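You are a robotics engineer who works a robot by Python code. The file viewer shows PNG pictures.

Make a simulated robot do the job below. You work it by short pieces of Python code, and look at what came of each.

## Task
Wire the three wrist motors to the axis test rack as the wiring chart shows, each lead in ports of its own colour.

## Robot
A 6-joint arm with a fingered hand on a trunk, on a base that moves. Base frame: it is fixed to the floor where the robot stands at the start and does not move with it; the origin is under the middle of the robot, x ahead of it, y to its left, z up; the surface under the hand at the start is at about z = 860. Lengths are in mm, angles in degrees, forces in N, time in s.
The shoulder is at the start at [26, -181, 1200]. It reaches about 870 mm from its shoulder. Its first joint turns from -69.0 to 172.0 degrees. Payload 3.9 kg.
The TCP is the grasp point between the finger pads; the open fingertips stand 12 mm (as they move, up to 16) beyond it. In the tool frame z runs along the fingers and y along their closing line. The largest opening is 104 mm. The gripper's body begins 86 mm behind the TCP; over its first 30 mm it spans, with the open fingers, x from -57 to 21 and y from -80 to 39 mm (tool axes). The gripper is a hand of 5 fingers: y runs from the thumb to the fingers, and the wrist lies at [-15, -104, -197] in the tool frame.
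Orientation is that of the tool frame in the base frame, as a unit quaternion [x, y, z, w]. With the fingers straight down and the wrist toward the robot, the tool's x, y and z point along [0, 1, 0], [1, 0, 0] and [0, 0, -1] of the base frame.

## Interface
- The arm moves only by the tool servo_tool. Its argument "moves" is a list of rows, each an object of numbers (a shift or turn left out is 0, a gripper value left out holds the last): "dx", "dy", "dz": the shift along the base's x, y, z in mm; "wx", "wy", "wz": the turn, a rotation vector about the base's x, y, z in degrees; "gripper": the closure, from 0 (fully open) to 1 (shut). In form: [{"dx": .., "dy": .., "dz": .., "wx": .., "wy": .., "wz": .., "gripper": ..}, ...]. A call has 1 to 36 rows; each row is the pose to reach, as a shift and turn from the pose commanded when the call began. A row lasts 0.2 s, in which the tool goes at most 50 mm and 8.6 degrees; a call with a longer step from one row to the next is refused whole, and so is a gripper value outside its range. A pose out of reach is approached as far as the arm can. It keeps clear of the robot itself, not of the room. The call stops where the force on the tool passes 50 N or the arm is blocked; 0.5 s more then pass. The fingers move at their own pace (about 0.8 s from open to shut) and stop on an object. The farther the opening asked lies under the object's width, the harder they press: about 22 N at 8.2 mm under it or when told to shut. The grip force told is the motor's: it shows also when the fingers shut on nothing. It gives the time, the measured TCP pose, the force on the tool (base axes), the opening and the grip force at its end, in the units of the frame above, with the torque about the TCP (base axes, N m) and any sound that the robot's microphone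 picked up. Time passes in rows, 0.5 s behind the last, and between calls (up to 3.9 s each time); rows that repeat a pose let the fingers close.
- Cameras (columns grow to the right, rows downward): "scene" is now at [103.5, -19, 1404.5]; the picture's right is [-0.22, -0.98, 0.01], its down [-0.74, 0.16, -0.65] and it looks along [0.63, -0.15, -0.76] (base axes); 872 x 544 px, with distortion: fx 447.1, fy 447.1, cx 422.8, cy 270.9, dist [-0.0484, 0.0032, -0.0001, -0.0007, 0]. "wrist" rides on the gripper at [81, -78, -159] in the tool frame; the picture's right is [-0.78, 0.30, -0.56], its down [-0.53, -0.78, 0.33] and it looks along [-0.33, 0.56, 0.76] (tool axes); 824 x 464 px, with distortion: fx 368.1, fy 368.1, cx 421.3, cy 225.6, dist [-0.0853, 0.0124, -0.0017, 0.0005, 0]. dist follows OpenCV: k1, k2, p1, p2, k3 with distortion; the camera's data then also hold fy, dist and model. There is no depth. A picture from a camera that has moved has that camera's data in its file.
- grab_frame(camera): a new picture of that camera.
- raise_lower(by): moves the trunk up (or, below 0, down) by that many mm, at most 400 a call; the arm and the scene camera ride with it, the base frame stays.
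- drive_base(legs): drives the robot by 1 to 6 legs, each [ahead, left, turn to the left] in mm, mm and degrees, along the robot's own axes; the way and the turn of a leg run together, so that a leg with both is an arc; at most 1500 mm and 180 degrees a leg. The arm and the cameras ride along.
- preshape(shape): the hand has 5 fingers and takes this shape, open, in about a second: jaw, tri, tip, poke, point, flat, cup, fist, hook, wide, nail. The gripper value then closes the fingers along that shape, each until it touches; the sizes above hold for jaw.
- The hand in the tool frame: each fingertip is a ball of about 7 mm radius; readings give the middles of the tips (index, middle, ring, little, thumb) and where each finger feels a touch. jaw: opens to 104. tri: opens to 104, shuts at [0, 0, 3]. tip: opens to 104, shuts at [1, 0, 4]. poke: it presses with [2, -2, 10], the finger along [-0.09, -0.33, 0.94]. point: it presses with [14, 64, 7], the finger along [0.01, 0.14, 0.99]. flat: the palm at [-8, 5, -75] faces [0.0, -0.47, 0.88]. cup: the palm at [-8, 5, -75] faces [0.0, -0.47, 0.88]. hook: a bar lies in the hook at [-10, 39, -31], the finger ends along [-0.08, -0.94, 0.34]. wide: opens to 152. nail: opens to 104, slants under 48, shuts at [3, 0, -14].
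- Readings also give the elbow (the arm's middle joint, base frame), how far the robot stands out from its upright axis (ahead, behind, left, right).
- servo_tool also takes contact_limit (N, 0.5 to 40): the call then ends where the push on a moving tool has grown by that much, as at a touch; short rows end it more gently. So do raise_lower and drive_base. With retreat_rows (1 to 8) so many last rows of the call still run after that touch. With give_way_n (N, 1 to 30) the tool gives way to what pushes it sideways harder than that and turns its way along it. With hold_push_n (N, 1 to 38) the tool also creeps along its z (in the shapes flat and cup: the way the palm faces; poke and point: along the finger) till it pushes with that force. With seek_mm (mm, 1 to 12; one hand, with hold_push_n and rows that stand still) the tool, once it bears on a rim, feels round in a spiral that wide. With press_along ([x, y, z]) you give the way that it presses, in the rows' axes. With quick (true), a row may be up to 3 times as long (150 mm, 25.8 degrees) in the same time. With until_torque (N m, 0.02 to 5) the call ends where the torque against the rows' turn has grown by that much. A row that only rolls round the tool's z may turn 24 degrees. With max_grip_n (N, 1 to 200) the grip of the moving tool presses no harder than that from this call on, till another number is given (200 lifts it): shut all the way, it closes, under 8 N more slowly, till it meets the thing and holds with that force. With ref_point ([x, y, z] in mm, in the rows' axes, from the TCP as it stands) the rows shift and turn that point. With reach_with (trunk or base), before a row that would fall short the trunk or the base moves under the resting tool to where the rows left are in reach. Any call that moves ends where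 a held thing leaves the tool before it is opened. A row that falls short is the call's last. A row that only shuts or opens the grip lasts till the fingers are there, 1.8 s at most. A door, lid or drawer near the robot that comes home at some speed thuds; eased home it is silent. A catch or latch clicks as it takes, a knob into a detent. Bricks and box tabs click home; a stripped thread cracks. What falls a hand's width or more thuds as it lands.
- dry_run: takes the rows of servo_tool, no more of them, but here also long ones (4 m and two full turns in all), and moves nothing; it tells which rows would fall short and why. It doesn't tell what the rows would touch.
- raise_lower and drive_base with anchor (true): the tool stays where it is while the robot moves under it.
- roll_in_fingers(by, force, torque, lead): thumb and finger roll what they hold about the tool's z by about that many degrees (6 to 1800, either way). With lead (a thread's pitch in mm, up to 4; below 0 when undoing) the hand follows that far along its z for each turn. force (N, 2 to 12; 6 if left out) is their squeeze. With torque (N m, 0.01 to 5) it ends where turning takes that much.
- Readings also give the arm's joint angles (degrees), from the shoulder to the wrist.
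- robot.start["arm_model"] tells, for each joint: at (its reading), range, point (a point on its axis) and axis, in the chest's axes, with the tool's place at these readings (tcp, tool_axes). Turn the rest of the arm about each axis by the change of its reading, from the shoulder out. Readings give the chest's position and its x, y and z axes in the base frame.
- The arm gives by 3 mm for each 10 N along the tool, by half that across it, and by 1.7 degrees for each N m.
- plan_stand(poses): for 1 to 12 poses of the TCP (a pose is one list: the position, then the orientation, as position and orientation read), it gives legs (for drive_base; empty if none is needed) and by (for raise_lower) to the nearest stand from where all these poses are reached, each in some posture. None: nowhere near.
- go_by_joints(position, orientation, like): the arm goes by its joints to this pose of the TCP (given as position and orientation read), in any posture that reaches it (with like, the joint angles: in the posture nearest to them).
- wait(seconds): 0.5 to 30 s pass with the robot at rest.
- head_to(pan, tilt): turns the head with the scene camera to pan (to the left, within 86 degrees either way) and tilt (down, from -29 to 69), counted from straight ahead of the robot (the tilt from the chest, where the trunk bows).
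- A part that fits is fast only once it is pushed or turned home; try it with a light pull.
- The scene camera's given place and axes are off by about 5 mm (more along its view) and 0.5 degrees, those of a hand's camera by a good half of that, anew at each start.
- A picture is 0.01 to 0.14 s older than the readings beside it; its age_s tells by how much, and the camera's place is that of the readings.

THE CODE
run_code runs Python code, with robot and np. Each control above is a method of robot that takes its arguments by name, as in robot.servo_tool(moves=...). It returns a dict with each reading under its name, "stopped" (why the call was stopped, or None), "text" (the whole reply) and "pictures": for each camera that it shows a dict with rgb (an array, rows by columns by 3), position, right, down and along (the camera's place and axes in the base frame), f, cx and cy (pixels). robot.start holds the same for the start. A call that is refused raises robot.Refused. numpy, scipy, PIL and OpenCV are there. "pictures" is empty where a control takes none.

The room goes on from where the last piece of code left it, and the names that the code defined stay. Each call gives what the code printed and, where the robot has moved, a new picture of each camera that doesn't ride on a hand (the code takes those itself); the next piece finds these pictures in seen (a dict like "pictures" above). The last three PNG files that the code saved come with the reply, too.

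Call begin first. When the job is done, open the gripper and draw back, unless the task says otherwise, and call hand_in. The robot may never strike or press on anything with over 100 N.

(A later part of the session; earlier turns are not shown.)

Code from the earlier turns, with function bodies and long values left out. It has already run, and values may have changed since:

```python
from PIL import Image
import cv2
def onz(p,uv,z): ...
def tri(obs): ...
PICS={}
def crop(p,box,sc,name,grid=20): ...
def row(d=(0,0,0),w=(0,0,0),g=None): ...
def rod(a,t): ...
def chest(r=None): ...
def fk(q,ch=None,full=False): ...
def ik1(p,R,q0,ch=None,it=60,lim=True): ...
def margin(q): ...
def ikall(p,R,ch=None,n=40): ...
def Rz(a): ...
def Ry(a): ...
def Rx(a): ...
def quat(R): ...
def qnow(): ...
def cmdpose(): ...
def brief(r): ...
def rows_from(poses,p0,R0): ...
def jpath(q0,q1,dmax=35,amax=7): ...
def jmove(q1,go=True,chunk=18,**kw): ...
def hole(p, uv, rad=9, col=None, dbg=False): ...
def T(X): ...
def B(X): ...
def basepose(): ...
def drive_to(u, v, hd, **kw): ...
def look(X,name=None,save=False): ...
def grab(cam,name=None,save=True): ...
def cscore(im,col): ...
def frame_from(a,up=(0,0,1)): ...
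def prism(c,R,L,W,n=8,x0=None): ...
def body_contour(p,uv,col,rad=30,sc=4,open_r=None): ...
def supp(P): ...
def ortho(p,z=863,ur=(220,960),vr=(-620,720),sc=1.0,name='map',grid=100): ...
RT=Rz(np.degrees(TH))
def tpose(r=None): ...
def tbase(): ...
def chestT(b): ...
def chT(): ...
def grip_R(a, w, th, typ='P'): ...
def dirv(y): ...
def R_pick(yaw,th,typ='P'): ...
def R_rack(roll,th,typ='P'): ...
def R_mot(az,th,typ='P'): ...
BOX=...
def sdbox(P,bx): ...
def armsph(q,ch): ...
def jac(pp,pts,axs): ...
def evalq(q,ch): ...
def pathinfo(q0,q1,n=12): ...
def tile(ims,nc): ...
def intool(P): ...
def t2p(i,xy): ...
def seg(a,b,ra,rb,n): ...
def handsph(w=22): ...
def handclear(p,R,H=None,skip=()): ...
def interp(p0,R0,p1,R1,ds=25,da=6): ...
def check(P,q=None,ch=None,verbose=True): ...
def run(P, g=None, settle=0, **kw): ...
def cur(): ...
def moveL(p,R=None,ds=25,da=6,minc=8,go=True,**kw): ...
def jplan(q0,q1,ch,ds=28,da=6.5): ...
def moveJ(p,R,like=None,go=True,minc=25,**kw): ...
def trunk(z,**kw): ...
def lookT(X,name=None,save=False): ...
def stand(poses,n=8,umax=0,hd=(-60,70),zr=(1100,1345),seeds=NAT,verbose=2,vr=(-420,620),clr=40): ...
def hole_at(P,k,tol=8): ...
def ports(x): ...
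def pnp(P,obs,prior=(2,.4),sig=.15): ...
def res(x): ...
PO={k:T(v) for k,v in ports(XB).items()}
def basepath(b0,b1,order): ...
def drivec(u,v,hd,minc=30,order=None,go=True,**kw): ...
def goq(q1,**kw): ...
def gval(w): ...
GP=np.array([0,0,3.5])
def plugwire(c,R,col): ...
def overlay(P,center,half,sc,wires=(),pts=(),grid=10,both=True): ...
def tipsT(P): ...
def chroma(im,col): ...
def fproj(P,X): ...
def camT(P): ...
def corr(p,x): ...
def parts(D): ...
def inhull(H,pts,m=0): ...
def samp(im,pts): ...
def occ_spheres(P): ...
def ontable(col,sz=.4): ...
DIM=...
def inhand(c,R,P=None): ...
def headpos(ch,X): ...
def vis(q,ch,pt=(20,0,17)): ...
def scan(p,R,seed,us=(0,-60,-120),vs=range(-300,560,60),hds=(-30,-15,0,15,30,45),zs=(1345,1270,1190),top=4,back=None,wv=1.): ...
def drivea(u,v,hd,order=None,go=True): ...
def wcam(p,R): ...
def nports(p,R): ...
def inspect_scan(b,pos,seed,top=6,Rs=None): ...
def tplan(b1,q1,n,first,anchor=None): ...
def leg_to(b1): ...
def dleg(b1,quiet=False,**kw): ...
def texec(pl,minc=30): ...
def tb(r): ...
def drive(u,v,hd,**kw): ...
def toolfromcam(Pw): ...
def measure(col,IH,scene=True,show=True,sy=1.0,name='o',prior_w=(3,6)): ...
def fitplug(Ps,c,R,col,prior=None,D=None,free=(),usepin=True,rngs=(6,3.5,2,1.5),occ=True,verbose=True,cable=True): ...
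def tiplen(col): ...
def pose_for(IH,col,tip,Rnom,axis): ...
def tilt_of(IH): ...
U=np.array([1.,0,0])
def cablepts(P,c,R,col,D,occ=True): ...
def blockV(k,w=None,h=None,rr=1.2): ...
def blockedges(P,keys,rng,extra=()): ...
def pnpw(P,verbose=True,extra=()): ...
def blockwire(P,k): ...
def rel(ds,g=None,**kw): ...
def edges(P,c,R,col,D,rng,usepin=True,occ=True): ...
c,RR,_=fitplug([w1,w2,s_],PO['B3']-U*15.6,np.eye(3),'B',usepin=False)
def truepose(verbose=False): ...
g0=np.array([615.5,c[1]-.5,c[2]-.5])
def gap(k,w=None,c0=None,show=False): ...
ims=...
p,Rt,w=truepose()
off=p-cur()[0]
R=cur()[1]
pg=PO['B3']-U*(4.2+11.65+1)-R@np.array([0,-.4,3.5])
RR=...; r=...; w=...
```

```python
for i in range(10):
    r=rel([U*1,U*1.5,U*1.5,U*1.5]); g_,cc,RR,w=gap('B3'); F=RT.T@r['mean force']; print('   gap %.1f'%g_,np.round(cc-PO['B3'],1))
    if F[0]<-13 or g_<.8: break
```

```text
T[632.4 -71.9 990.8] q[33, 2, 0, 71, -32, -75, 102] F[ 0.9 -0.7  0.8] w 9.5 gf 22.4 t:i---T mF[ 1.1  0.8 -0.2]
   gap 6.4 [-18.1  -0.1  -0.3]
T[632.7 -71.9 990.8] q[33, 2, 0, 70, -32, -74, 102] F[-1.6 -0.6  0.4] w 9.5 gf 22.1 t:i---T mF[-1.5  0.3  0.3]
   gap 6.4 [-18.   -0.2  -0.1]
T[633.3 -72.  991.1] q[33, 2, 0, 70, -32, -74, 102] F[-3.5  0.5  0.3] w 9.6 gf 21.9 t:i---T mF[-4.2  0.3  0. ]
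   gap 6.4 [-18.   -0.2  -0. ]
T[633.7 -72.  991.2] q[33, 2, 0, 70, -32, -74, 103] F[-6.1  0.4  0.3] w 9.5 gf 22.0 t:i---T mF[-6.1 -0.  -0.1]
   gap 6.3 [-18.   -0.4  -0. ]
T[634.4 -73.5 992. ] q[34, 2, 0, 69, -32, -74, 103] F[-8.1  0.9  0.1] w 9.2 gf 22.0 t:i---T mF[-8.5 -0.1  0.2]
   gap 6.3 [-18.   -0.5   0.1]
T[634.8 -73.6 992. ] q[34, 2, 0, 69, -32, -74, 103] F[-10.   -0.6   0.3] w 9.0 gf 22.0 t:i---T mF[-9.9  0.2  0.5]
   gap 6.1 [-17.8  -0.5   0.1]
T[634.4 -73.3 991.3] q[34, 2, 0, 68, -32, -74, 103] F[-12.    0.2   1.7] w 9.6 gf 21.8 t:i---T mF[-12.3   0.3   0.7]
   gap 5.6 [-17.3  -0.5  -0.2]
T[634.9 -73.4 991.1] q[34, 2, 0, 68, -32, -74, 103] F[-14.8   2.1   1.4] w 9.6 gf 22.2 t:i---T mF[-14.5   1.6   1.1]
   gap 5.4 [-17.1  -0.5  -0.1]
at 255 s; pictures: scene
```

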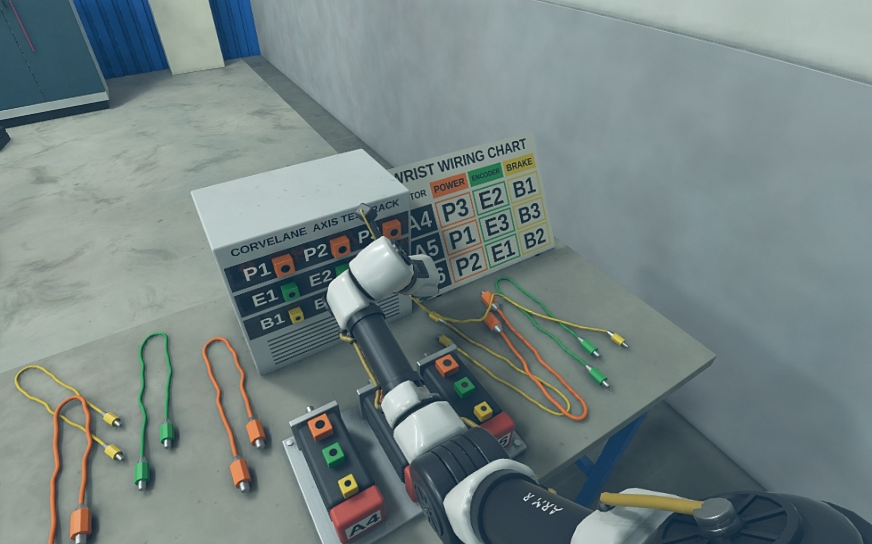

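```python
V=np.array([0,1.,0]);Z=np.array([0,0,1.])
def st(r):
    g_,cc,RR,w=gap('B3'); print('   gap %.1f'%g_,np.round(cc-PO['B3'],1),np.round(RR[:,0],3),'Tq',np.round(RT.T@r['wrist_torque'],2),r['fingertips'][0],r['fingertips'][4]); return g_,w
ims=[]
for d in (V*1.5,V*1.5,-V*3,-Z*1.5,-Z*1.5,Z*3):
    r=rel([d*.5,d,d,d]); g_,w=st(r); ims+=overlay(w,PO['B3']-U*14,55,3,both=False,grid=0)
Image.fromarray(tile(ims,6)).save('o.png')
```

```text
T[635.9 -70.9 990.7] q[34, 2, 0, 68, -32, -74, 103] F[-14.4   0.8  -0.1] w 9.5 gf 21.6 t:i---T mF[-14.4  -0.2   0.1]
   gap 4.3 [-16.   -0.3  -0.1] [1.   0.04 0.  ] Tq [ 0.04  0.02 -0.01] [0.3, 11.1, 4.1] [-0.4, -12.9, 2.4]
T[639.  -69.3 991.3] q[34, 1, 0, 68, -33, -74, 103] F[-8.9 -1.3  0.8] w 9.5 gf 21.7 t:i---T mF[-10.1  -0.5   0.4]
  heard: snap
   gap 1.1 [-12.7   1.2  -0.6] [ 1.   -0.03  0.02] Tq [-0.01  0.01  0.02] [0.3, 11.1, 4.1] [1.8, -11.5, 3.3]
T[638.2 -71.8 991.5] q[34, 2, 0, 68, -32, -74, 103] F[-10.5   1.5  -0.1] w 9.0 gf 22.0 t:i---T mF[-9.1  1.6 -0.3]
   gap 1.2 [-12.9   0.7  -0.5] [ 1.   -0.03  0.01] Tq [0.   0.   0.08] [0.3, 11.1, 4.1] [2.4, -13.3, 2.7]
T[639.5 -71.8 991. ] q[34, 2, 0, 68, -32, -74, 103] F[-8.9  1.6  0.8] w 9.5 gf 22.3 t:i---T mF[-9.1  1.5  0.8]
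   gap 0.7 [-12.4   0.6  -0.4] [ 1.   -0.03  0.02] Tq [ 0.02 -0.    0.05] [0.3, 11.1, 4.1] [0.9, -13.1, 3.0]
T[639.5 -71.8 990.8] q[34, 2, 0, 68, -32, -74, 103] F[-9.1  1.5  1.6] w 9.5 gf 22.4 t:i---T mF[-8.8  1.8  2.2]
   gap 0.7 [-12.3   0.6  -0.5] [ 1.   -0.03  0.02] Tq [ 0.02 -0.    0.07] [0.3, 11.1, 4.1] [0.9, -13.1, 3.0]
T[639.6 -72.  991.3] q[34, 2, 0, 68, -32, -74, 103] F[-7.8  1.3  0.5] w 9.5 gf 22.1 t:i---T mF[-8.3  2.   0.2]
   gap 0.6 [-12.2   0.5  -0.4] [ 1.   -0.02  0.  ] Tq [ 0.04 -0.01  0.05] [0.5, 11.0, 4.0] [0.9, -13.1, 3.0]
at 261 s; pictures: scene, o.png
```

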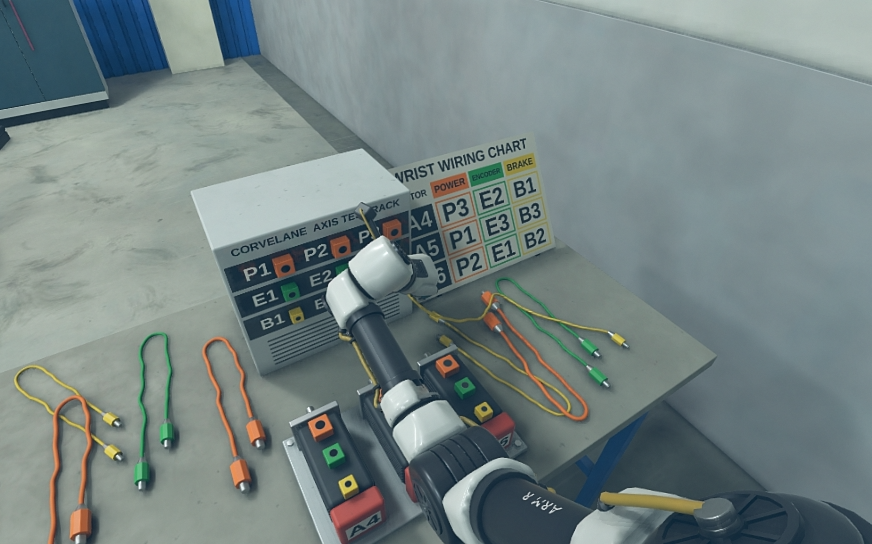

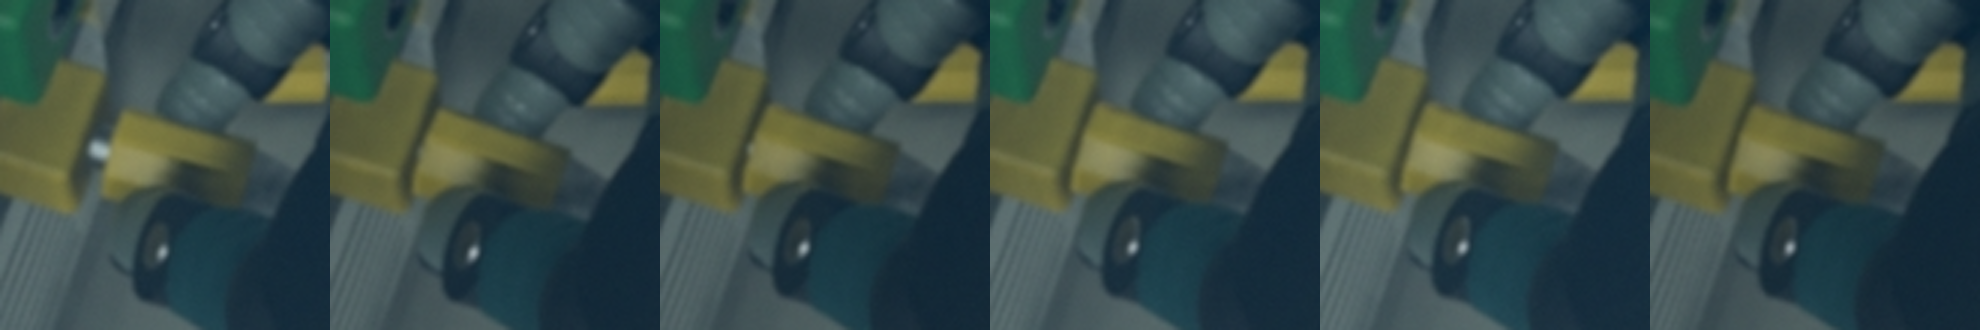

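```python
r=rel([U*1.5+V*1,U*3+V*2,U*3+V*2,U*3+V*2]); st(r)
r=rel([-U*4-V*1,-U*8-V*2,-U*10.5-V*2,-U*10.5-V*2,-U*10.5-V*2]); st(r)
r=rel([U*1,U*2,U*2,U*2]); 
r=rel([U*0]*3,g=gval(32))
r=rel([np.array([-6,0,6.]),np.array([-15,0,18.]),np.array([-25,0,35.]),np.array([-35,0,50.]),np.array([-35,0,50.])])
g_,cc,RR,w=gap('B3'); print('gap',g_)
Image.fromarray(tile(overlay(w,PO['B3']-U*14,55,4,plugwire(cc,RR,'B'),grid=0),2)).save('o.png')
```

```text
T[639.5 -71.8 991.7] q[35, 2, 0, 67, -33, -74, 103] F[-11.2  -1.6   0.4] w 9.5 gf 21.8 t:i---T mF[-11.5  -1.    0.1]
   gap 0.4 [-12.    0.6  -0.5] [ 1.   -0.03  0.  ] Tq [-0.02  0.04 -0.02] [1.3, 11.9, 4.1] [1.2, -12.6, 3.0]
T[637.3 -70.1 991.8] q[33, 2, 0, 70, -32, -74, 103] F[ 5.4 -0.6  0. ] w 9.2 gf 22.6 t:i---T mF[ 4.3 -0.6 -0.2]
   gap 0.5 [-12.2   0.7  -0.6] [ 1.   -0.04  0.01] Tq [-0.01 -0.    0.07] [1.3, 11.9, 4.1] [3.0, -12.9, 3.1]
T[637.6 -70.2 991.8] q[34, 2, 0, 69, -32, -74, 103] F[ 3.  -0.1 -0.2] w 9.6 gf 21.4 t:i---T mF[ 3.  -0.  -0.2]
T[637.6 -72.2 991.3] q[34, 2, 0, 69, -32, -74, 103] F[-0.5  1.   0.1] w 32.4 gf 0.2 mF[ 0.7  0.2 -0.1]
T[ 601.7  -71.3 1041.9] q[30, 2, 0, 85, -31, -85, 96] F[-0.1  0.9  0.5] w 32.4 gf 0.0
gap -0.6097315214654149
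at 267 s; pictures: scene, o.png
```

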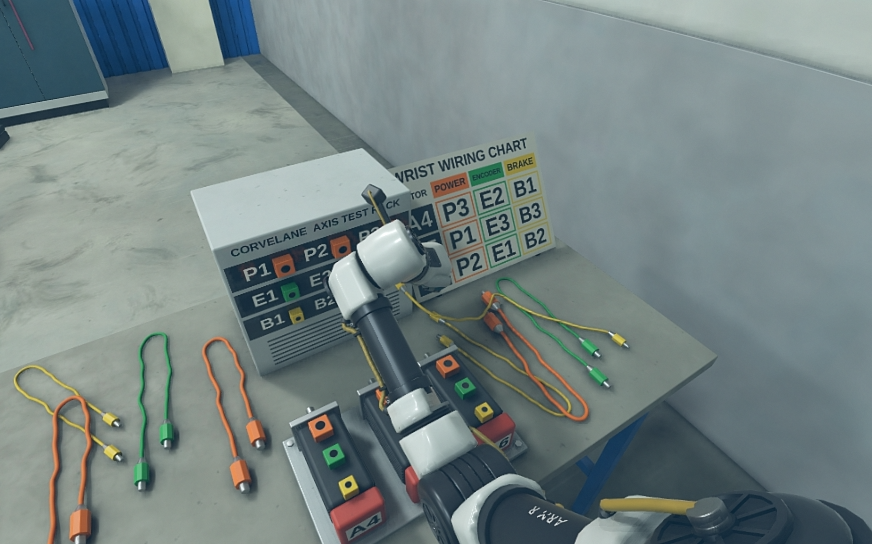

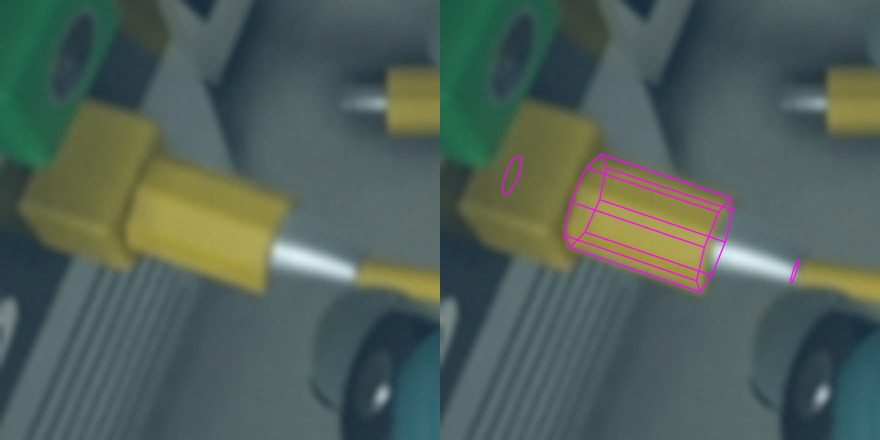

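```python
moveL([540,-100,1110],Rz(20)@R_rack(20,40))
moveJ([480,-230,1100],R_mot(20,45),like=[20,45,0,90,95,-80,-110],go=False)
for b in [(-100,150,0,1345),(-100,100,0,1345),(-150,100,10,1345),(-100,200,-10,1345)]:
    print(b)
    for p,R in [([560,-130,872],R_pick(17,45,'N')),([630,-149,872],R_pick(18,45,'N')),(PO['B2']-[15,0,0],R_rack(0,45,'N'))]:
        q,ok=ik1(np.array(p,float),R,[20,45,0,90,95,-80,-110],chestT(b)); print('  ',ok,np.round(q),{k:round(float(v),2) for k,v in evalq(q,chestT(b)).items()},handclear(np.array(p,float),R,skip=['table']),'vis %.0f'%vis(q,chestT(b),(-14,0,20))[0])
```

```text
check ok True {'m': 20.18, 'cl': 82.8, 'sc': 155.32, 'sv': 0.29} hand (53.1, 'rackports', 0) jump 12 qend [ 21.  30.   0. 112.  20. -94.  97.]
T[ 540.9 -100.5 1109.6] q[21, 30, 0, 112, 19, -95, 97] F[-0.5 -0.3  0.1] w 32.4 gf 0.1
check ok True {'m': 15.26, 'cl': 133.99, 'sc': 198.07, 'sv': 0.18} hand (77.5, 'motors', 0) jump 7 qend [  33.   59.    0.   65.  106. -100. -133.]
  n 38 box [ 461.42 -230.   1037.13] [ 539.99  -99.99 1109.99]
(-100, 150, 0, 1345)
   False [  64.   17.    0.    2.   66.  -74. -165.] {'m': -0.44, 'cl': 46.47, 'sc': 274.62, 'sv': 0.12, 'det': 0.76} (0.9, 'motors', 15) vis -2
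   False [  67.   16.    0.    2.   62.  -78. -164.] {'m': -0.5, 'cl': 51.04, 'sc': 278.68, 'sv': 0.12, 'det': 0.76} (38.7, 'rack', 29) vis 0
   True [  56.    0.    0.   39.   45.  -59. -117.] {'m': 23.14, 'cl': 54.13, 'sc': 247.37, 'sv': 0.14, 'det': -0.7} (3.2, 'rackports', 29) vis -8
(-100, 100, 0, 1345)
   False [  61.   13.    0.    7.   66.  -70. -160.] {'m': 5.24, 'cl': 57.43, 'sc': 264.6, 'sv': 0.09, 'det': 0.54} (0.9, 'motors', 15) vis -3
   False [  67.   13.    0.    2.   62.  -72. -161.] {'m': 0.36, 'cl': 62.14, 'sc': 272.13, 'sv': 0.11, 'det': 0.72} (38.7, 'rack', 29) vis -0
   True [  56.   -5.    0.   39.   40.  -56. -114.] {'m': 18.12, 'cl': 54.13, 'sc': 240.77, 'sv': 0.15, 'det': -0.71} (3.2, 'rackports', 29) vis -10
(-150, 100, 10, 1345)
   False [  41.   23.    0.   44.   72.  -73. -140.] {'m': 31.76, 'cl': 46.03, 'sc': 251.15, 'sv': 0.14, 'det': -0.75} (0.9, 'motors', 15) vis -2
   False [  45.   21.    0.   42.   70.  -80. -141.] {'m': 31.21, 'cl': 44.24, 'sc': 257.83, 'sv': 0.13, 'det': -0.72} (38.7, 'rack', 29) vis 1
   False [  56.    6.    0.   39.   43.  -55. -111.] {'m': 28.51, 'cl': 70.0, 'sc': 254.21, 'sv': 0.15, 'det': -0.69} (3.2, 'rackports', 29) vis -13
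(-100, 200, -10, 1345)
   False [  66.   11.    0.    4.   60.  -78. -164.] {'m': 2.16, 'cl': 41.46, 'sc': 267.89, 'sv': 0.1, 'det': 0.66} (0.9, 'motors', 15) vis -2
   False [  69.    9.    0.    2.   55.  -80. -164.] {'m': -0.45, 'cl': 53.89, 'sc': 272.41, 'sv': 0.11, 'det': 0.76} (38.7, 'rack', 29) vis -1
   False [  61.   -5.    0.   30.   44.  -59. -122.] {'m': 18.0, 'cl': 80.51, 'sc': 253.67, 'sv': 0.08, 'det': -0.43} (3.2, 'rackports', 29) vis -7
at 268 s; pictures: scene
```

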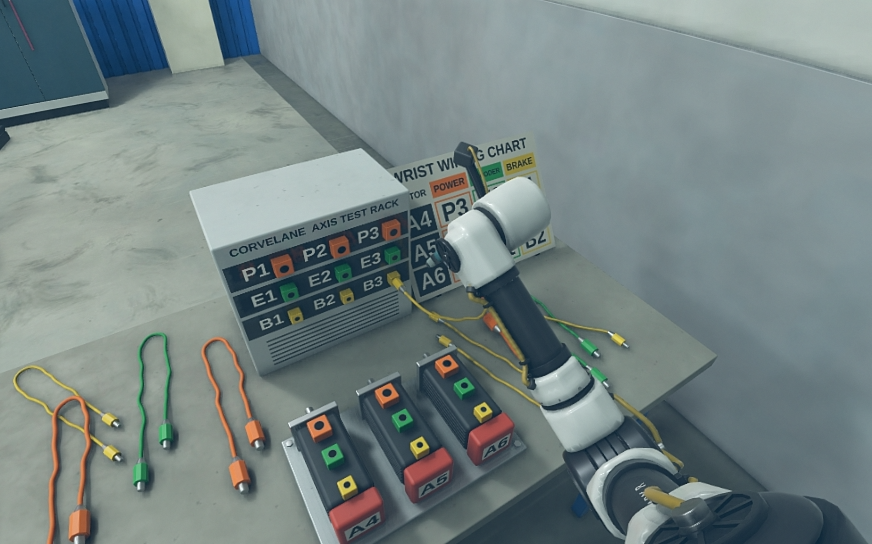

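```python
moveJ([470,-230,1080],R_mot(20,45),like=[20,45,0,90,95,-80,-110],settle=1)
w=grab('wrist','w'); s_=lookT([500,-200,880],'s')
ortho(s_,ur=(240,720),vr=(-560,120),sc=1.5)
for th in (45,38,30):
    p,R=np.array([560,-130,872.]),R_pick(17,th,'N'); print(th,handclear(p,R,skip=['table']),handclear(PO['B2']-[15,0,0],R_rack(0,th,'N')))
```

```text
check ok True {'m': 17.92, 'cl': 133.73, 'sc': 197.45, 'sv': 0.18} hand (67.2, 'motors', 0) jump 6 qend [  29.   60.    0.   66.  108.  -97. -135.]
  n 42 box [ 451.87 -230.   1022.89] [ 539.99  -99.92 1109.99]
T[ 470.3 -229.7 1080.7] q[28, 61, 0, 68, 109, -97, -135] F[-0.2 -0.3  0.1] w 32.4 gf 0.0
45 (0.9, 'motors', 15) (3.2, 'rackports', 29)
38 (5.6, 'motors', 6) (-4.8, 'rackports', 29)
30 (8.8, 'motors', 6) (-13.8, 'rackports', 29)
at 279 s; pictures: scene, w.png, map.png
```

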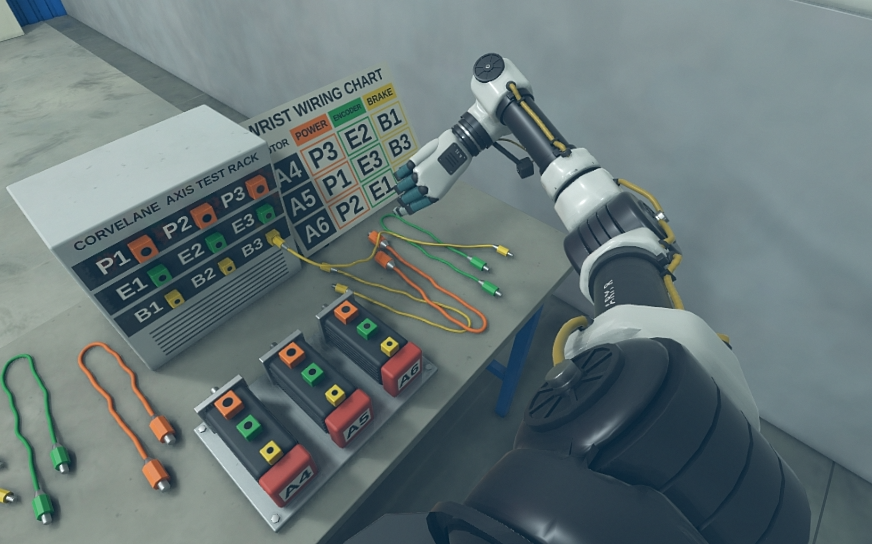

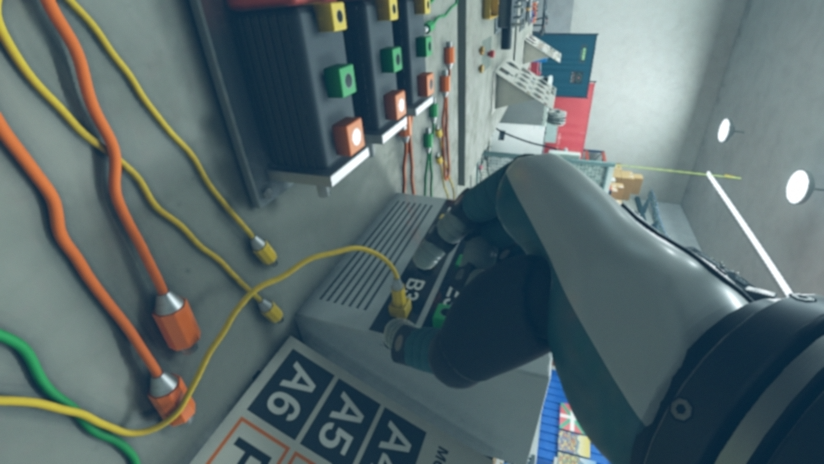

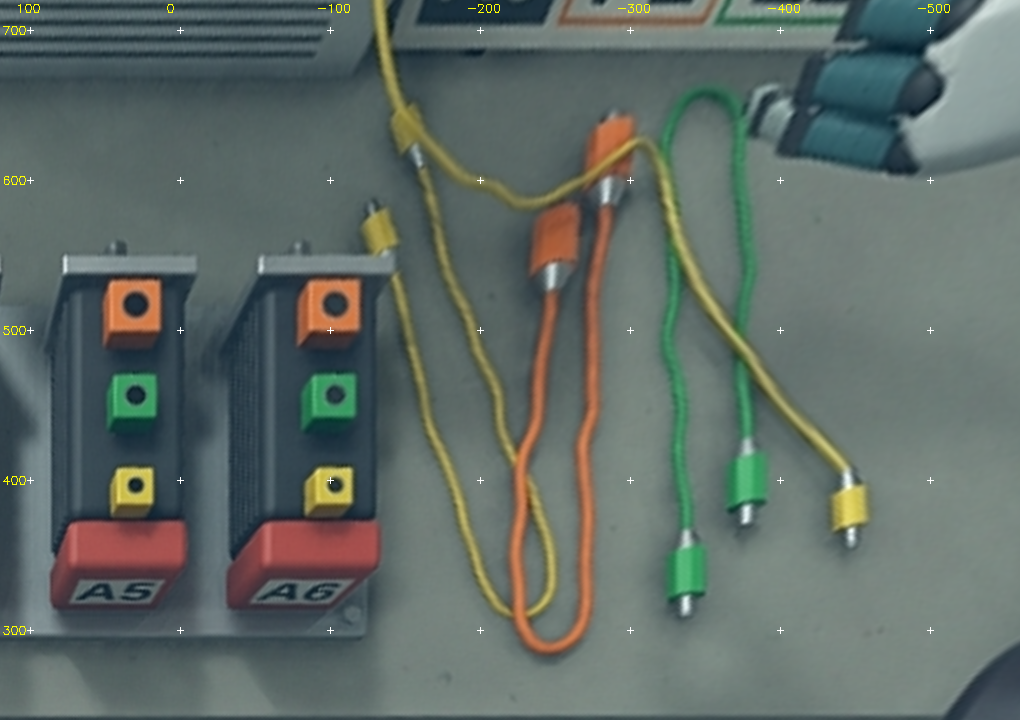

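```python
def bw(lo,hi):
    c=np.array([[x,y,z] for x in (lo[0],hi[0]) for y in (lo[1],hi[1]) for z in (lo[2],hi[2])],float)
    return [c[[i,j]] for i in range(8) for j in range(i) if bin(i^j).count('1')==1]
MB={}
for m_,v in (('A4',168.4),('A5',53.4),('A6',-61.6)):
    MB[m_+'body']=([308,v-38,860],[480,v+38,940]); MB[m_+'fl']=([478,v-40,860],[488,v+40,943.5]); MB[m_+'ports']=([338,v-15,940],[468,v+15,958]); MB[m_+'shaft']=([488,v-6,897],[514,v+6,910])
MB['plate']=([294,-120,860],[500,227,868])
def drawon(P,wires,sc=1,color=(255,0,255)):
    Pt=camT(P); im=cv2.resize(P['rgb'],None,fx=sc,fy=sc,interpolation=cv2.INTER_CUBIC).copy()
    for w_ in wires:
        w_=np.array(w_,float); w_=np.vstack([np.linspace(a,b,6) for a,b in zip(w_,w_[1:])]); d=w_-Pt['position']
        if ((d@Pt['along'])/np.linalg.norm(d,axis=1)).min()<.45: continue
        cv2.polylines(im,[np.round(((fproj(Pt,w_)+.5)*sc-.5)*8).astype(np.int32)],False,color,1,cv2.LINE_AA,3)
    return im
wires=sum([bw(*b) for k,b in MB.items() if k.startswith('A6') or k=='plate'],[])
w=pnpw(PICS['w'])
def cable3d(P1,pts1,P2,pts2):
    P1,P2=camT(P1),camT(P2); pts2=np.array(pts2,float); d2=np.vstack([np.linspace(a,b,25) for a,b in zip(pts2,pts2[1:])]); out=[]
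    for uv in pts1:
        best=min(((np.abs(tri([(P1,uv),(P2,x)])[1]).sum(),i) for i,x in enumerate(d2))); out.append(tri([(P1,uv),(P2,d2[best[1]])])[0])
    return np.array(out)
print(cable3d(w,[(392,268),(362,248),(325,253),(290,272),(250,297),(222,335)],PICS['s'],[(283,245),(300,257),(325,267),(345,266),(365,258),(378,245)]))
a=drawon(w,wires,2)[0:700,200:900]; b=drawon(PICS['s'],wires,4)[900:1600,1100:1900]
Image.fromarray(tile([a,b],2)).save('o.png')
```

```text
pnp holes 3 edges 149 ['B3', 'BA4', 'BA5', 'BA6', 'E3', 'EA4', 'EA5', 'EA6', 'PA4', 'PA5', 'PA6'] [ 1.  -0.1 -1.7] sd [0.56 0.43 0.49] mad 0.20
[[ 600.2   -73.31  985.04]
 [ 560.35  -95.56  964.47]
 [ 546.84 -129.29  943.64]
 [ 545.97 -164.71  928.44]
 [ 554.23 -197.57  907.71]
 [ 564.3  -233.82  903.89]]
at 279 s; pictures: o.png
```

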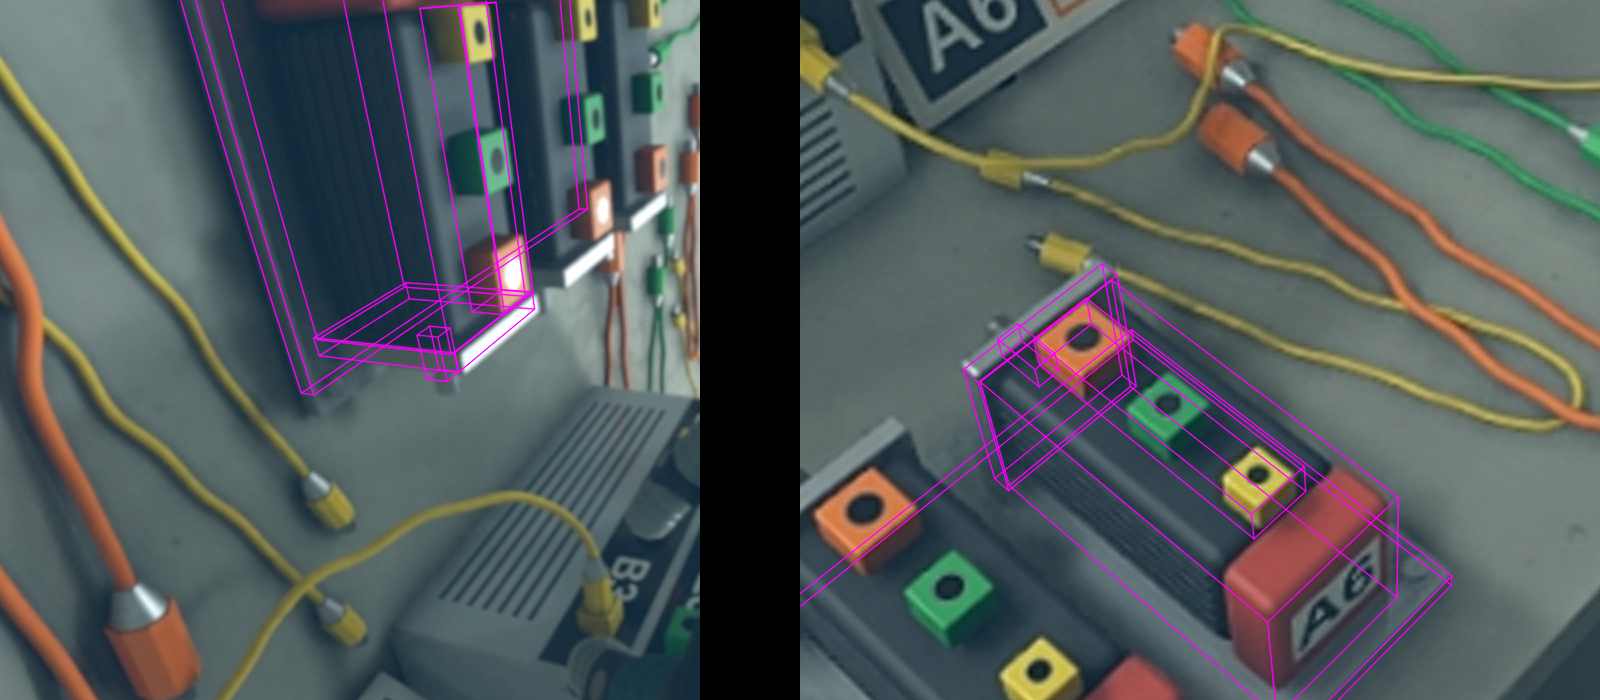

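```python
BOX.pop('motors'); BOX.update(MB); BOX['B3plug']=([600,-82,978],[653,-61,998])
Rv=lambda yaw,pit=0,th=0: Rz(yaw-90)@Ry(-pit)@R_pick(90,th)
poses=[(np.array([287,-252,874.]),Rv(90)),(np.array([400,-255,1280.]),Rv(90,50)),(np.array([300,-525,1280.]),Rv(70,50)),(np.array([620,-525,885.]),Rv(90,10))]
k=stand(poses,n=4,verbose=2,seeds=[[10,10,0,100,10,-80,20]],zr=(1200,1345))
```

```text
cost 16.9 base [-269. -420.   40. 1200.]
       [ 28. -11.   0.  98. -34. -92.  32.] {'m': 11.58, 'cl': 104.84, 'sc': 125.41, 'sv': 0.45, 'det': -1.2}
       [ 61.  -9.   0.  96. -51. -73.  16.] {'m': 14.3, 'cl': 192.81, 'sc': 218.17, 'sv': 0.42, 'det': -1.13}
       [  54.   22.    0.  134.  -43. -107.    6.] {'m': 7.86, 'cl': 121.23, 'sc': 117.37, 'sv': 0.22, 'det': -0.33}
       [ 57.  35.   0.  34.   8. -47.  16.] {'m': 32.37, 'cl': 102.5, 'sc': 322.43, 'sv': 0.13, 'det': -0.47}
at 279 s; pictures: none, as the robot has not moved
```

```python
poses=[(np.array([287,-252,874.]),Rv(90,10)),(np.array([380,-255,1280.]),Rv(90,55))]
k=stand(poses,n=4,verbose=2,seeds=[[10,10,0,100,10,-80,20]],zr=(1343,1347),hd=(-10,30))
print(tbase(),qnow())
# where the orange loop is now
s_=camT(PICS['s']); 
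print(onz(s_,[(484,331),(487,323),(476,332),(466,327)],866))
crop(PICS['s'],(420,280,520,350),6,'c1',10)
```

```text
cost 0.0 base [-268.   21.    2. 1344.]
       [ 12.   9.   0.  87.   8. -52.   2.] {'m': 31.99, 'cl': 97.14, 'sc': 94.48, 'sv': 0.42, 'det': -1.05}
       [ 31.  14.   0. 109.   7. -48.   8.] {'m': 34.83, 'cl': 300.61, 'sc': 170.86, 'sv': 0.41, 'det': -0.68}
[   4.09  268.47   -0.06 1345.5 ] [  27.8   61.     0.    67.6  109.3  -96.6 -134.6]
[[ 281.17 -240.33  866.  ]
 [ 287.92 -259.17  866.  ]
 [ 291.08 -228.48  866.  ]
 [ 312.21 -225.06  866.  ]]
at 279 s; pictures: c1.png
```

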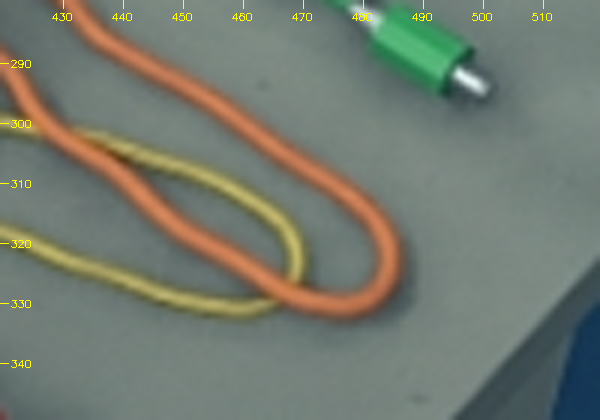

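```python
def autotrans(b1,q1,anchor=None,ns=(1,2,3),zmin=0,minc=35,maxfar=470):
    import io,contextlib
    best=None
    for n in ns:
        for f in ('arm','base','half'):
            with contextlib.redirect_stdout(io.StringIO()) as o: pl=tplan(np.array(b1,float),q1,n,f,anchor)
            pl['txt']=o.getvalue().strip()
            sc=min(pl['hc'],minc+40)+min(pl['w']['cl'],60)+min(pl['w']['sc'],30)-len(pl['steps'])*3-max(0,pl['da']-maxfar)-2*max(0,zmin-pl['PP'][:,2].min())-(500 if pl['det']>-.2 else 0)
            if best is None or sc>best[0]: best=(sc,pl)
    print('  plan:',best[1]['txt']); return best[1]
b1=np.array([-268,10,2,1345.]); Rg=Rv(90,10); q1,ok=ik1(np.array([287,-247,1080.]),Rg,[12,9,0,87,8,-52,2],chestT(b1)); print(q1,ok)
texec(autotrans(b1,q1,zmin=1020))
moveL([287,-247,905],Rg,g=gval(20),settle=2)
w=grab('wrist','w'); s_=lookT([330,-250,870],'s')
```

```text
[ 24.08  10.1    0.   110.68   7.87 -87.62   5.01] True
  plan: n 1 base {'m': 18.4, 'cl': 232.74, 'sc': 136.18, 'sv': 0.18} det -0.71 hand 123 box [ 215. -464.  996.] [ 419. -247. 1083.] far 0
T[ 284.5 -255.5 1079.4] q[24, 10, 0, 112, 8, -88, 6] F[0.2 0.4 0.5] w 32.4 gf 0.1
check ok True {'m': 29.24, 'cl': 127.13, 'sc': 86.33, 'sv': 0.38} hand (31.3, 'table', 7) jump 5 qend [ 12.   6.   0.  92.   4. -57.   2.]
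T[ 286.6 -247.   905.9] q[12, 6, 0, 93, 4, -58, 3] F[ 0.3 -1.  -0.7] w 17.2 gf 0.0 mF[0.2 0.1 0.1]
at 292 s; pictures: scene, w.png
```

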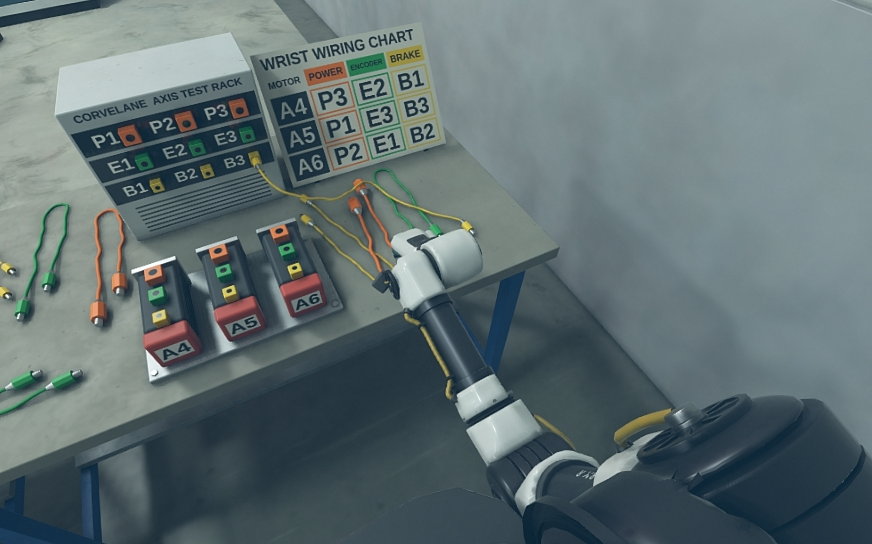

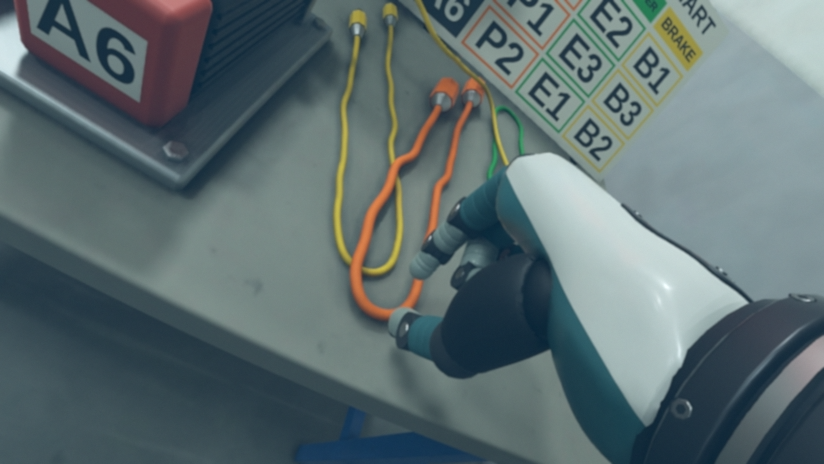

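```python
wt=camT(PICS['w']); print(onz(wt,[(366,307),(380,314),(395,314),(408,303)],866))
a=onz(wt,(380,314),866)
p1=np.r_[a[:2],880]-np.r_[(Rg@GP)[:2],0]
moveL(p1,Rg,minc=2,settle=1)
r=rel([-Z*z for z in np.arange(1,12,1.)],contact_limit=2.5)
r=rel([Z*0]*3,g=1.0); print(r['touch'])
r=rel([Z*z for z in (3,8,15,25,40,40)])
w=grab('wrist','w')
```

```text
[[ 288.39 -239.86  866.  ]
 [ 288.75 -249.82  866.  ]
 [ 293.71 -259.54  866.  ]
 [ 305.44 -266.53  866.  ]]
check ok True {'m': 29.25, 'cl': 102.61, 'sc': 85.61, 'sv': 0.42} hand (6.3, 'table', 7) jump 3 qend [ 12.   6.   0.  87.   5. -53.   2.]
T[ 287.6 -249.8  880.9] q[12, 6, 0, 88, 4, -53, 2] F[-0.5 -0.6 -0.3] w 17.2 gf 0.0
T[ 286.3 -249.1  876.4] q[12, 6, 0, 88, 4, -52, 2] F[0.3 0.6 0.6] w 17.1 gf 0.1
  STOPPED: stopped in row 8: the force on the tool changed by as much as was asked; the commanded pos
T[ 286.8 -250.   875.8] q[12, 6, 0, 88, 4, -52, 2] F[ 0.7 -0.1  0.1] w 0.2 gf 21.6 mF[-0.4  0.1  0.4]
Traceback (most recent call last):
  File "code73", line 7, in <module>
    r=rel([Z*0]*3,g=1.0); print(r['touch'])
                                ~^^^^^^^^^
KeyError: 'touch'
at 297 s; pictures: scene
```

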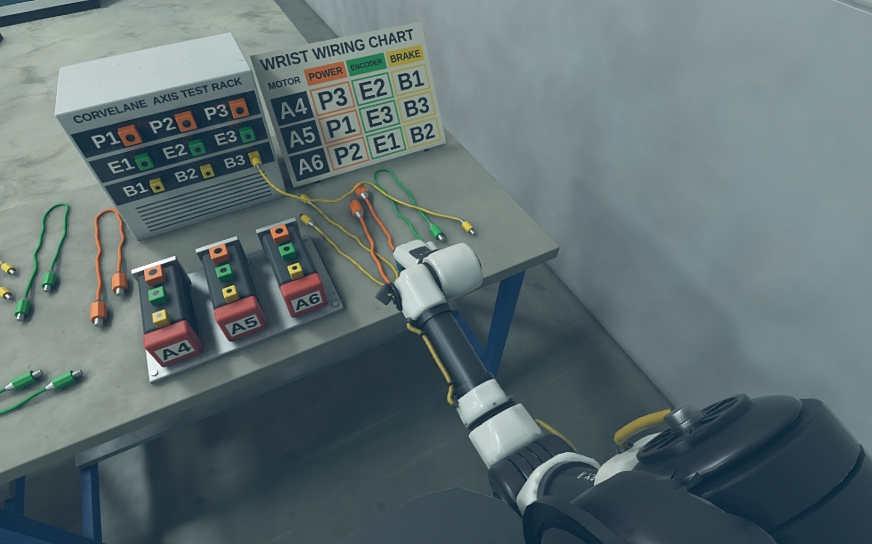

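```python
w0=grab('wrist')
r=rel([Z*0]*3,g=gval(16))
r=rel([Z*0]*6,hold_push_n=5,press_along=[0,0,-1])
w1=grab('wrist')
r=rel([Z*0]*3,g=1.0); print(r.get('touch'),r['fingertips'])
w2=grab('wrist')
r=rel([Z*z for z in (3,6,10,15,20,20)])
w3=grab('wrist')
Image.fromarray(tile([crop(x,(340,230,480,360),3,None,0) for x in (w0,w1,w2,w3)],4)).save('o.png')
```

```text
T[ 288.7 -251.1  878.5] q[12, 6, 0, 88, 4, -52, 2] F[ 2.2 -1.9  6.7] w 14.0 gf 0.0 mF[ 1.2 -0.9  3.3]
T[ 288.2 -249.8  881. ] q[12, 6, 0, 88, 4, -53, 2] F[1.  0.5 5.1] w 16.8 gf 0.1 mF[ 2.3 -0.5  5.6]
T[ 286.6 -249.6  878.3] q[12, 6, 0, 88, 4, -53, 2] F[-1.4  0.7  2. ] w 0.0 gf 22.0 mF[-0.9  0.7  4.4]
None [[2.6, -0.1, 2.9], [-9.1, -2.9, -50.8], [-24.7, -7.4, -59.2], [-36.1, -7.6, -63.7], [-3.3, -4.9, 4.8]]
T[ 286.7 -252.7  896.7] q[12, 7, 0, 92, 5, -56, 3] F[-0.6  0.3 -0.8] w 0.0 gf 21.9
at 305 s; pictures: scene, o.png
```

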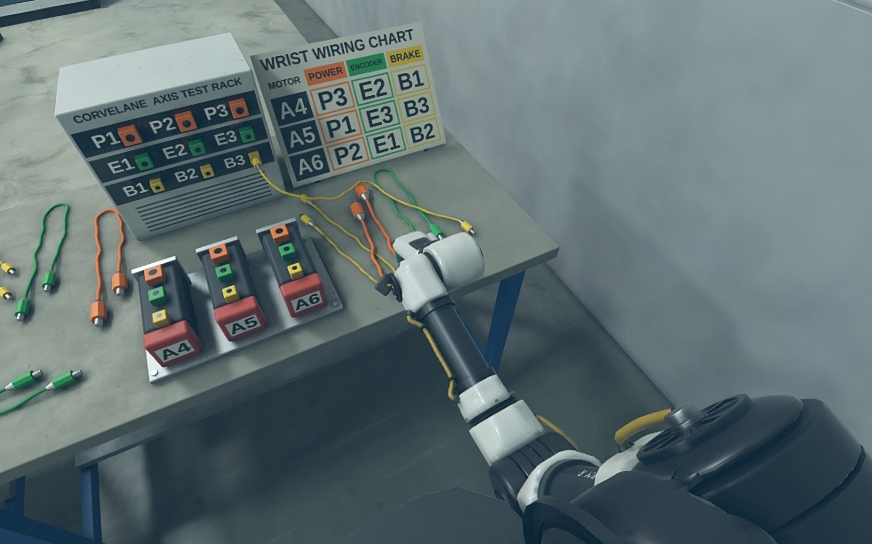

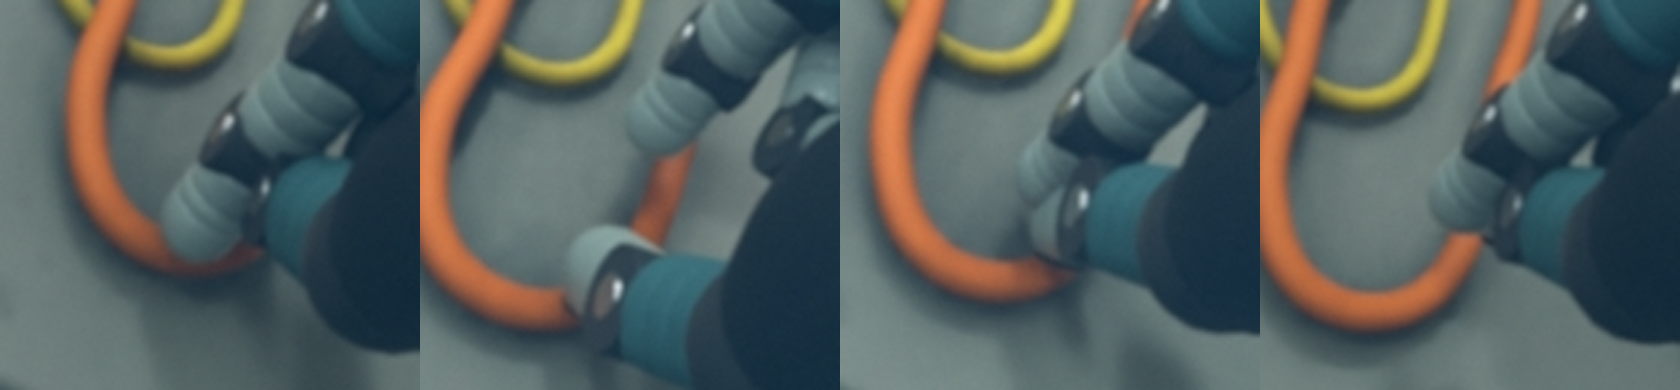

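```python
Rg2=Rv(90,3)
p0,_=cur(); moveL(p0,Rg2,g=gval(20),settle=3,minc=0)
wt=camT(grab('wrist','w')); 
m_=cscore(wt['rgb'],'P')>.45; ys,xs=np.where(m_[270:345,330:410]); X=onz(wt,np.c_[xs+330,ys+270],865.5); sel=X[:,0]<X[:,0].min()+9; a=X[sel].mean(0); print(a,X[:,0].min())
p1=np.r_[a[:2],880]-np.r_[(Rg2@GP)[:2],0]
moveL(p1,Rg2,minc=2,settle=1)
r=rel([-Z*z for z in np.arange(1,12,1.)],contact_limit=5); print(r.get('touch'))
r=rel([-Z*1.]*3); print(r.get('touch'))
w1=grab('wrist')
r=rel([Z*0]*4,g=1.0,max_grip_n=6); print(r.get('touch'),r['fingertips'])
w2=grab('wrist')
r=rel([Z*z for z in (3,6,10,15,20,20)])
w3=grab('wrist')
Image.fromarray(tile([crop(x,(340,230,480,360),3,None,0) for x in (wt,w1,w2,w3)],4)).save('o.png')
```

```text
check ok True {'m': 29.74, 'cl': 122.1, 'sc': 95.91, 'sv': 0.45} hand (24.1, 'table', 7) jump 4 qend [ 16.   7.   0.  88.   5. -65.   2.]
T[ 286.5 -251.   897.6] q[16, 7, 0, 88, 6, -65, 1] F[-0.8 -0.2  0.5] w 18.9 gf 0.1 mF[ 0.1  0.1 -0.1]
[ 272.59 -240.96  865.5 ] 267.82080487463486
check ok True {'m': 27.94, 'cl': 111.5, 'sc': 86.42, 'sv': 0.45} hand (8.5, 'table', 7) jump 3 qend [ 14.   5.   0.  89.   4. -63.   2.]
T[ 273.9 -240.1  880.6] q[14, 5, 0, 90, 4, -63, 1] F[ 0.3  0.5 -0.1] w 19.0 gf 0.1
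T[ 272.9 -239.1  873.9] q[14, 5, 0, 88, 4, -62, 1] F[ 0.1 -0.7  1.9] w 20.2 gf 0.1
  STOPPED: stopped in row 11: the force on the tool changed by as much as was asked; the commanded po t:----T
[None, None, None, None, [3.3, -21.2, 12.1]]
T[ 272.6 -239.2  874.4] q[14, 5, 0, 88, 4, -62, 1] F[-0.2  0.4  4.2] w 18.3 gf 0.0 t:----T mF[ 0.1 -0.1  3.8]
[None, None, None, None, [3.8, -20.3, 11.6]]
T[ 272.3 -238.8  874.5] q[14, 5, 0, 88, 4, -62, 1] F[-2.   0.8  4.9] w 0.0 gf 6.0 t:----T mF[-1.   0.   4.5]
[None, None, None, None, [2.3, -14.6, 14.1]] [[1.5, 5.3, 4.9], [-8.9, -3.6, -53.8], [-24.9, -7.4, -61.3], [-35.7, -8.6, -68.5], [-0.1, -10.8, 4.0]]
T[ 272.  -238.3  890.9] q[14, 5, 0, 91, 4, -65, 2] F[-0.2  0.1 -0.1] w 0.0 gf 6.3
at 315 s; pictures: scene, w.png, o.png
```

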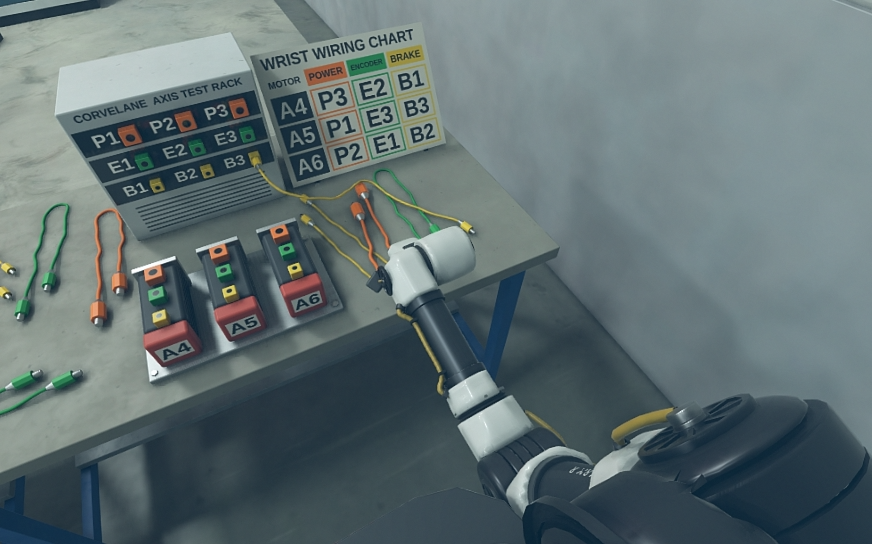

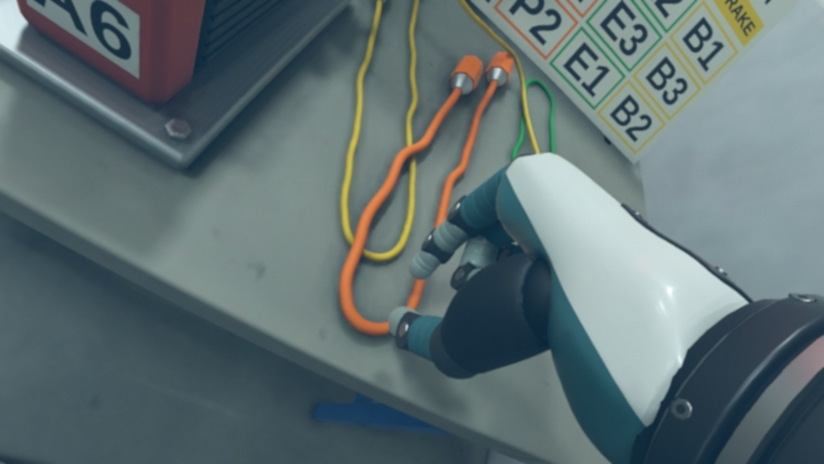

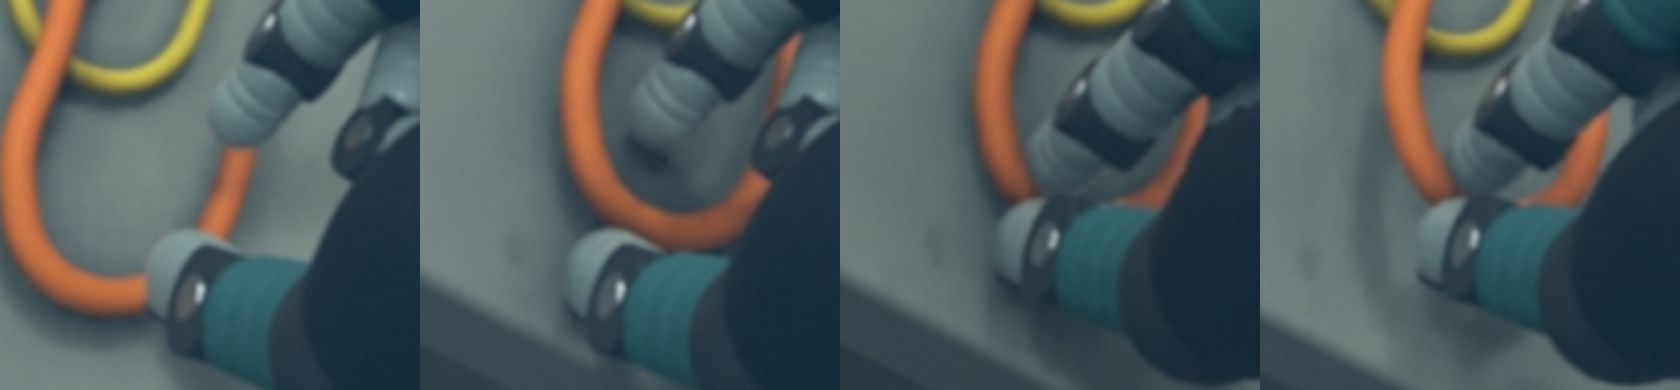

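```python
p0,R0=cur()
moveL([300,-245,1020],Rv(90,15),ds=14,minc=2)
w1=grab('wrist')
moveL([340,-250,1120],Rv(90,30),ds=14,minc=2,settle=1)
w=grab('wrist','w'); lookT([420,-250,950],'s');
```

```text
check ok True {'m': 28.14, 'cl': 133.28, 'sc': 89.3, 'sv': 0.42} hand (32.0, 'table', 7) jump 2 qend [ 18.   7.   0. 105.   5. -71.   4.]
T[ 300.5 -245.1 1020.9] q[18, 7, 0, 106, 5, -72, 3] F[ 0.4  0.4 -0.6] w 0.0 gf 6.2
check ok True {'m': 30.49, 'cl': 233.53, 'sc': 109.95, 'sv': 0.41} hand (156.8, 'table', 7) jump 2 qend [ 23.   9.   0. 108.   5. -64.   5.]
T[ 342.  -250.7 1120.1] q[23, 9, 0, 109, 5, -65, 4] F[-0.2  0.2 -0.8] w 0.0 gf 5.5
at 321 s; pictures: scene, w.png
```

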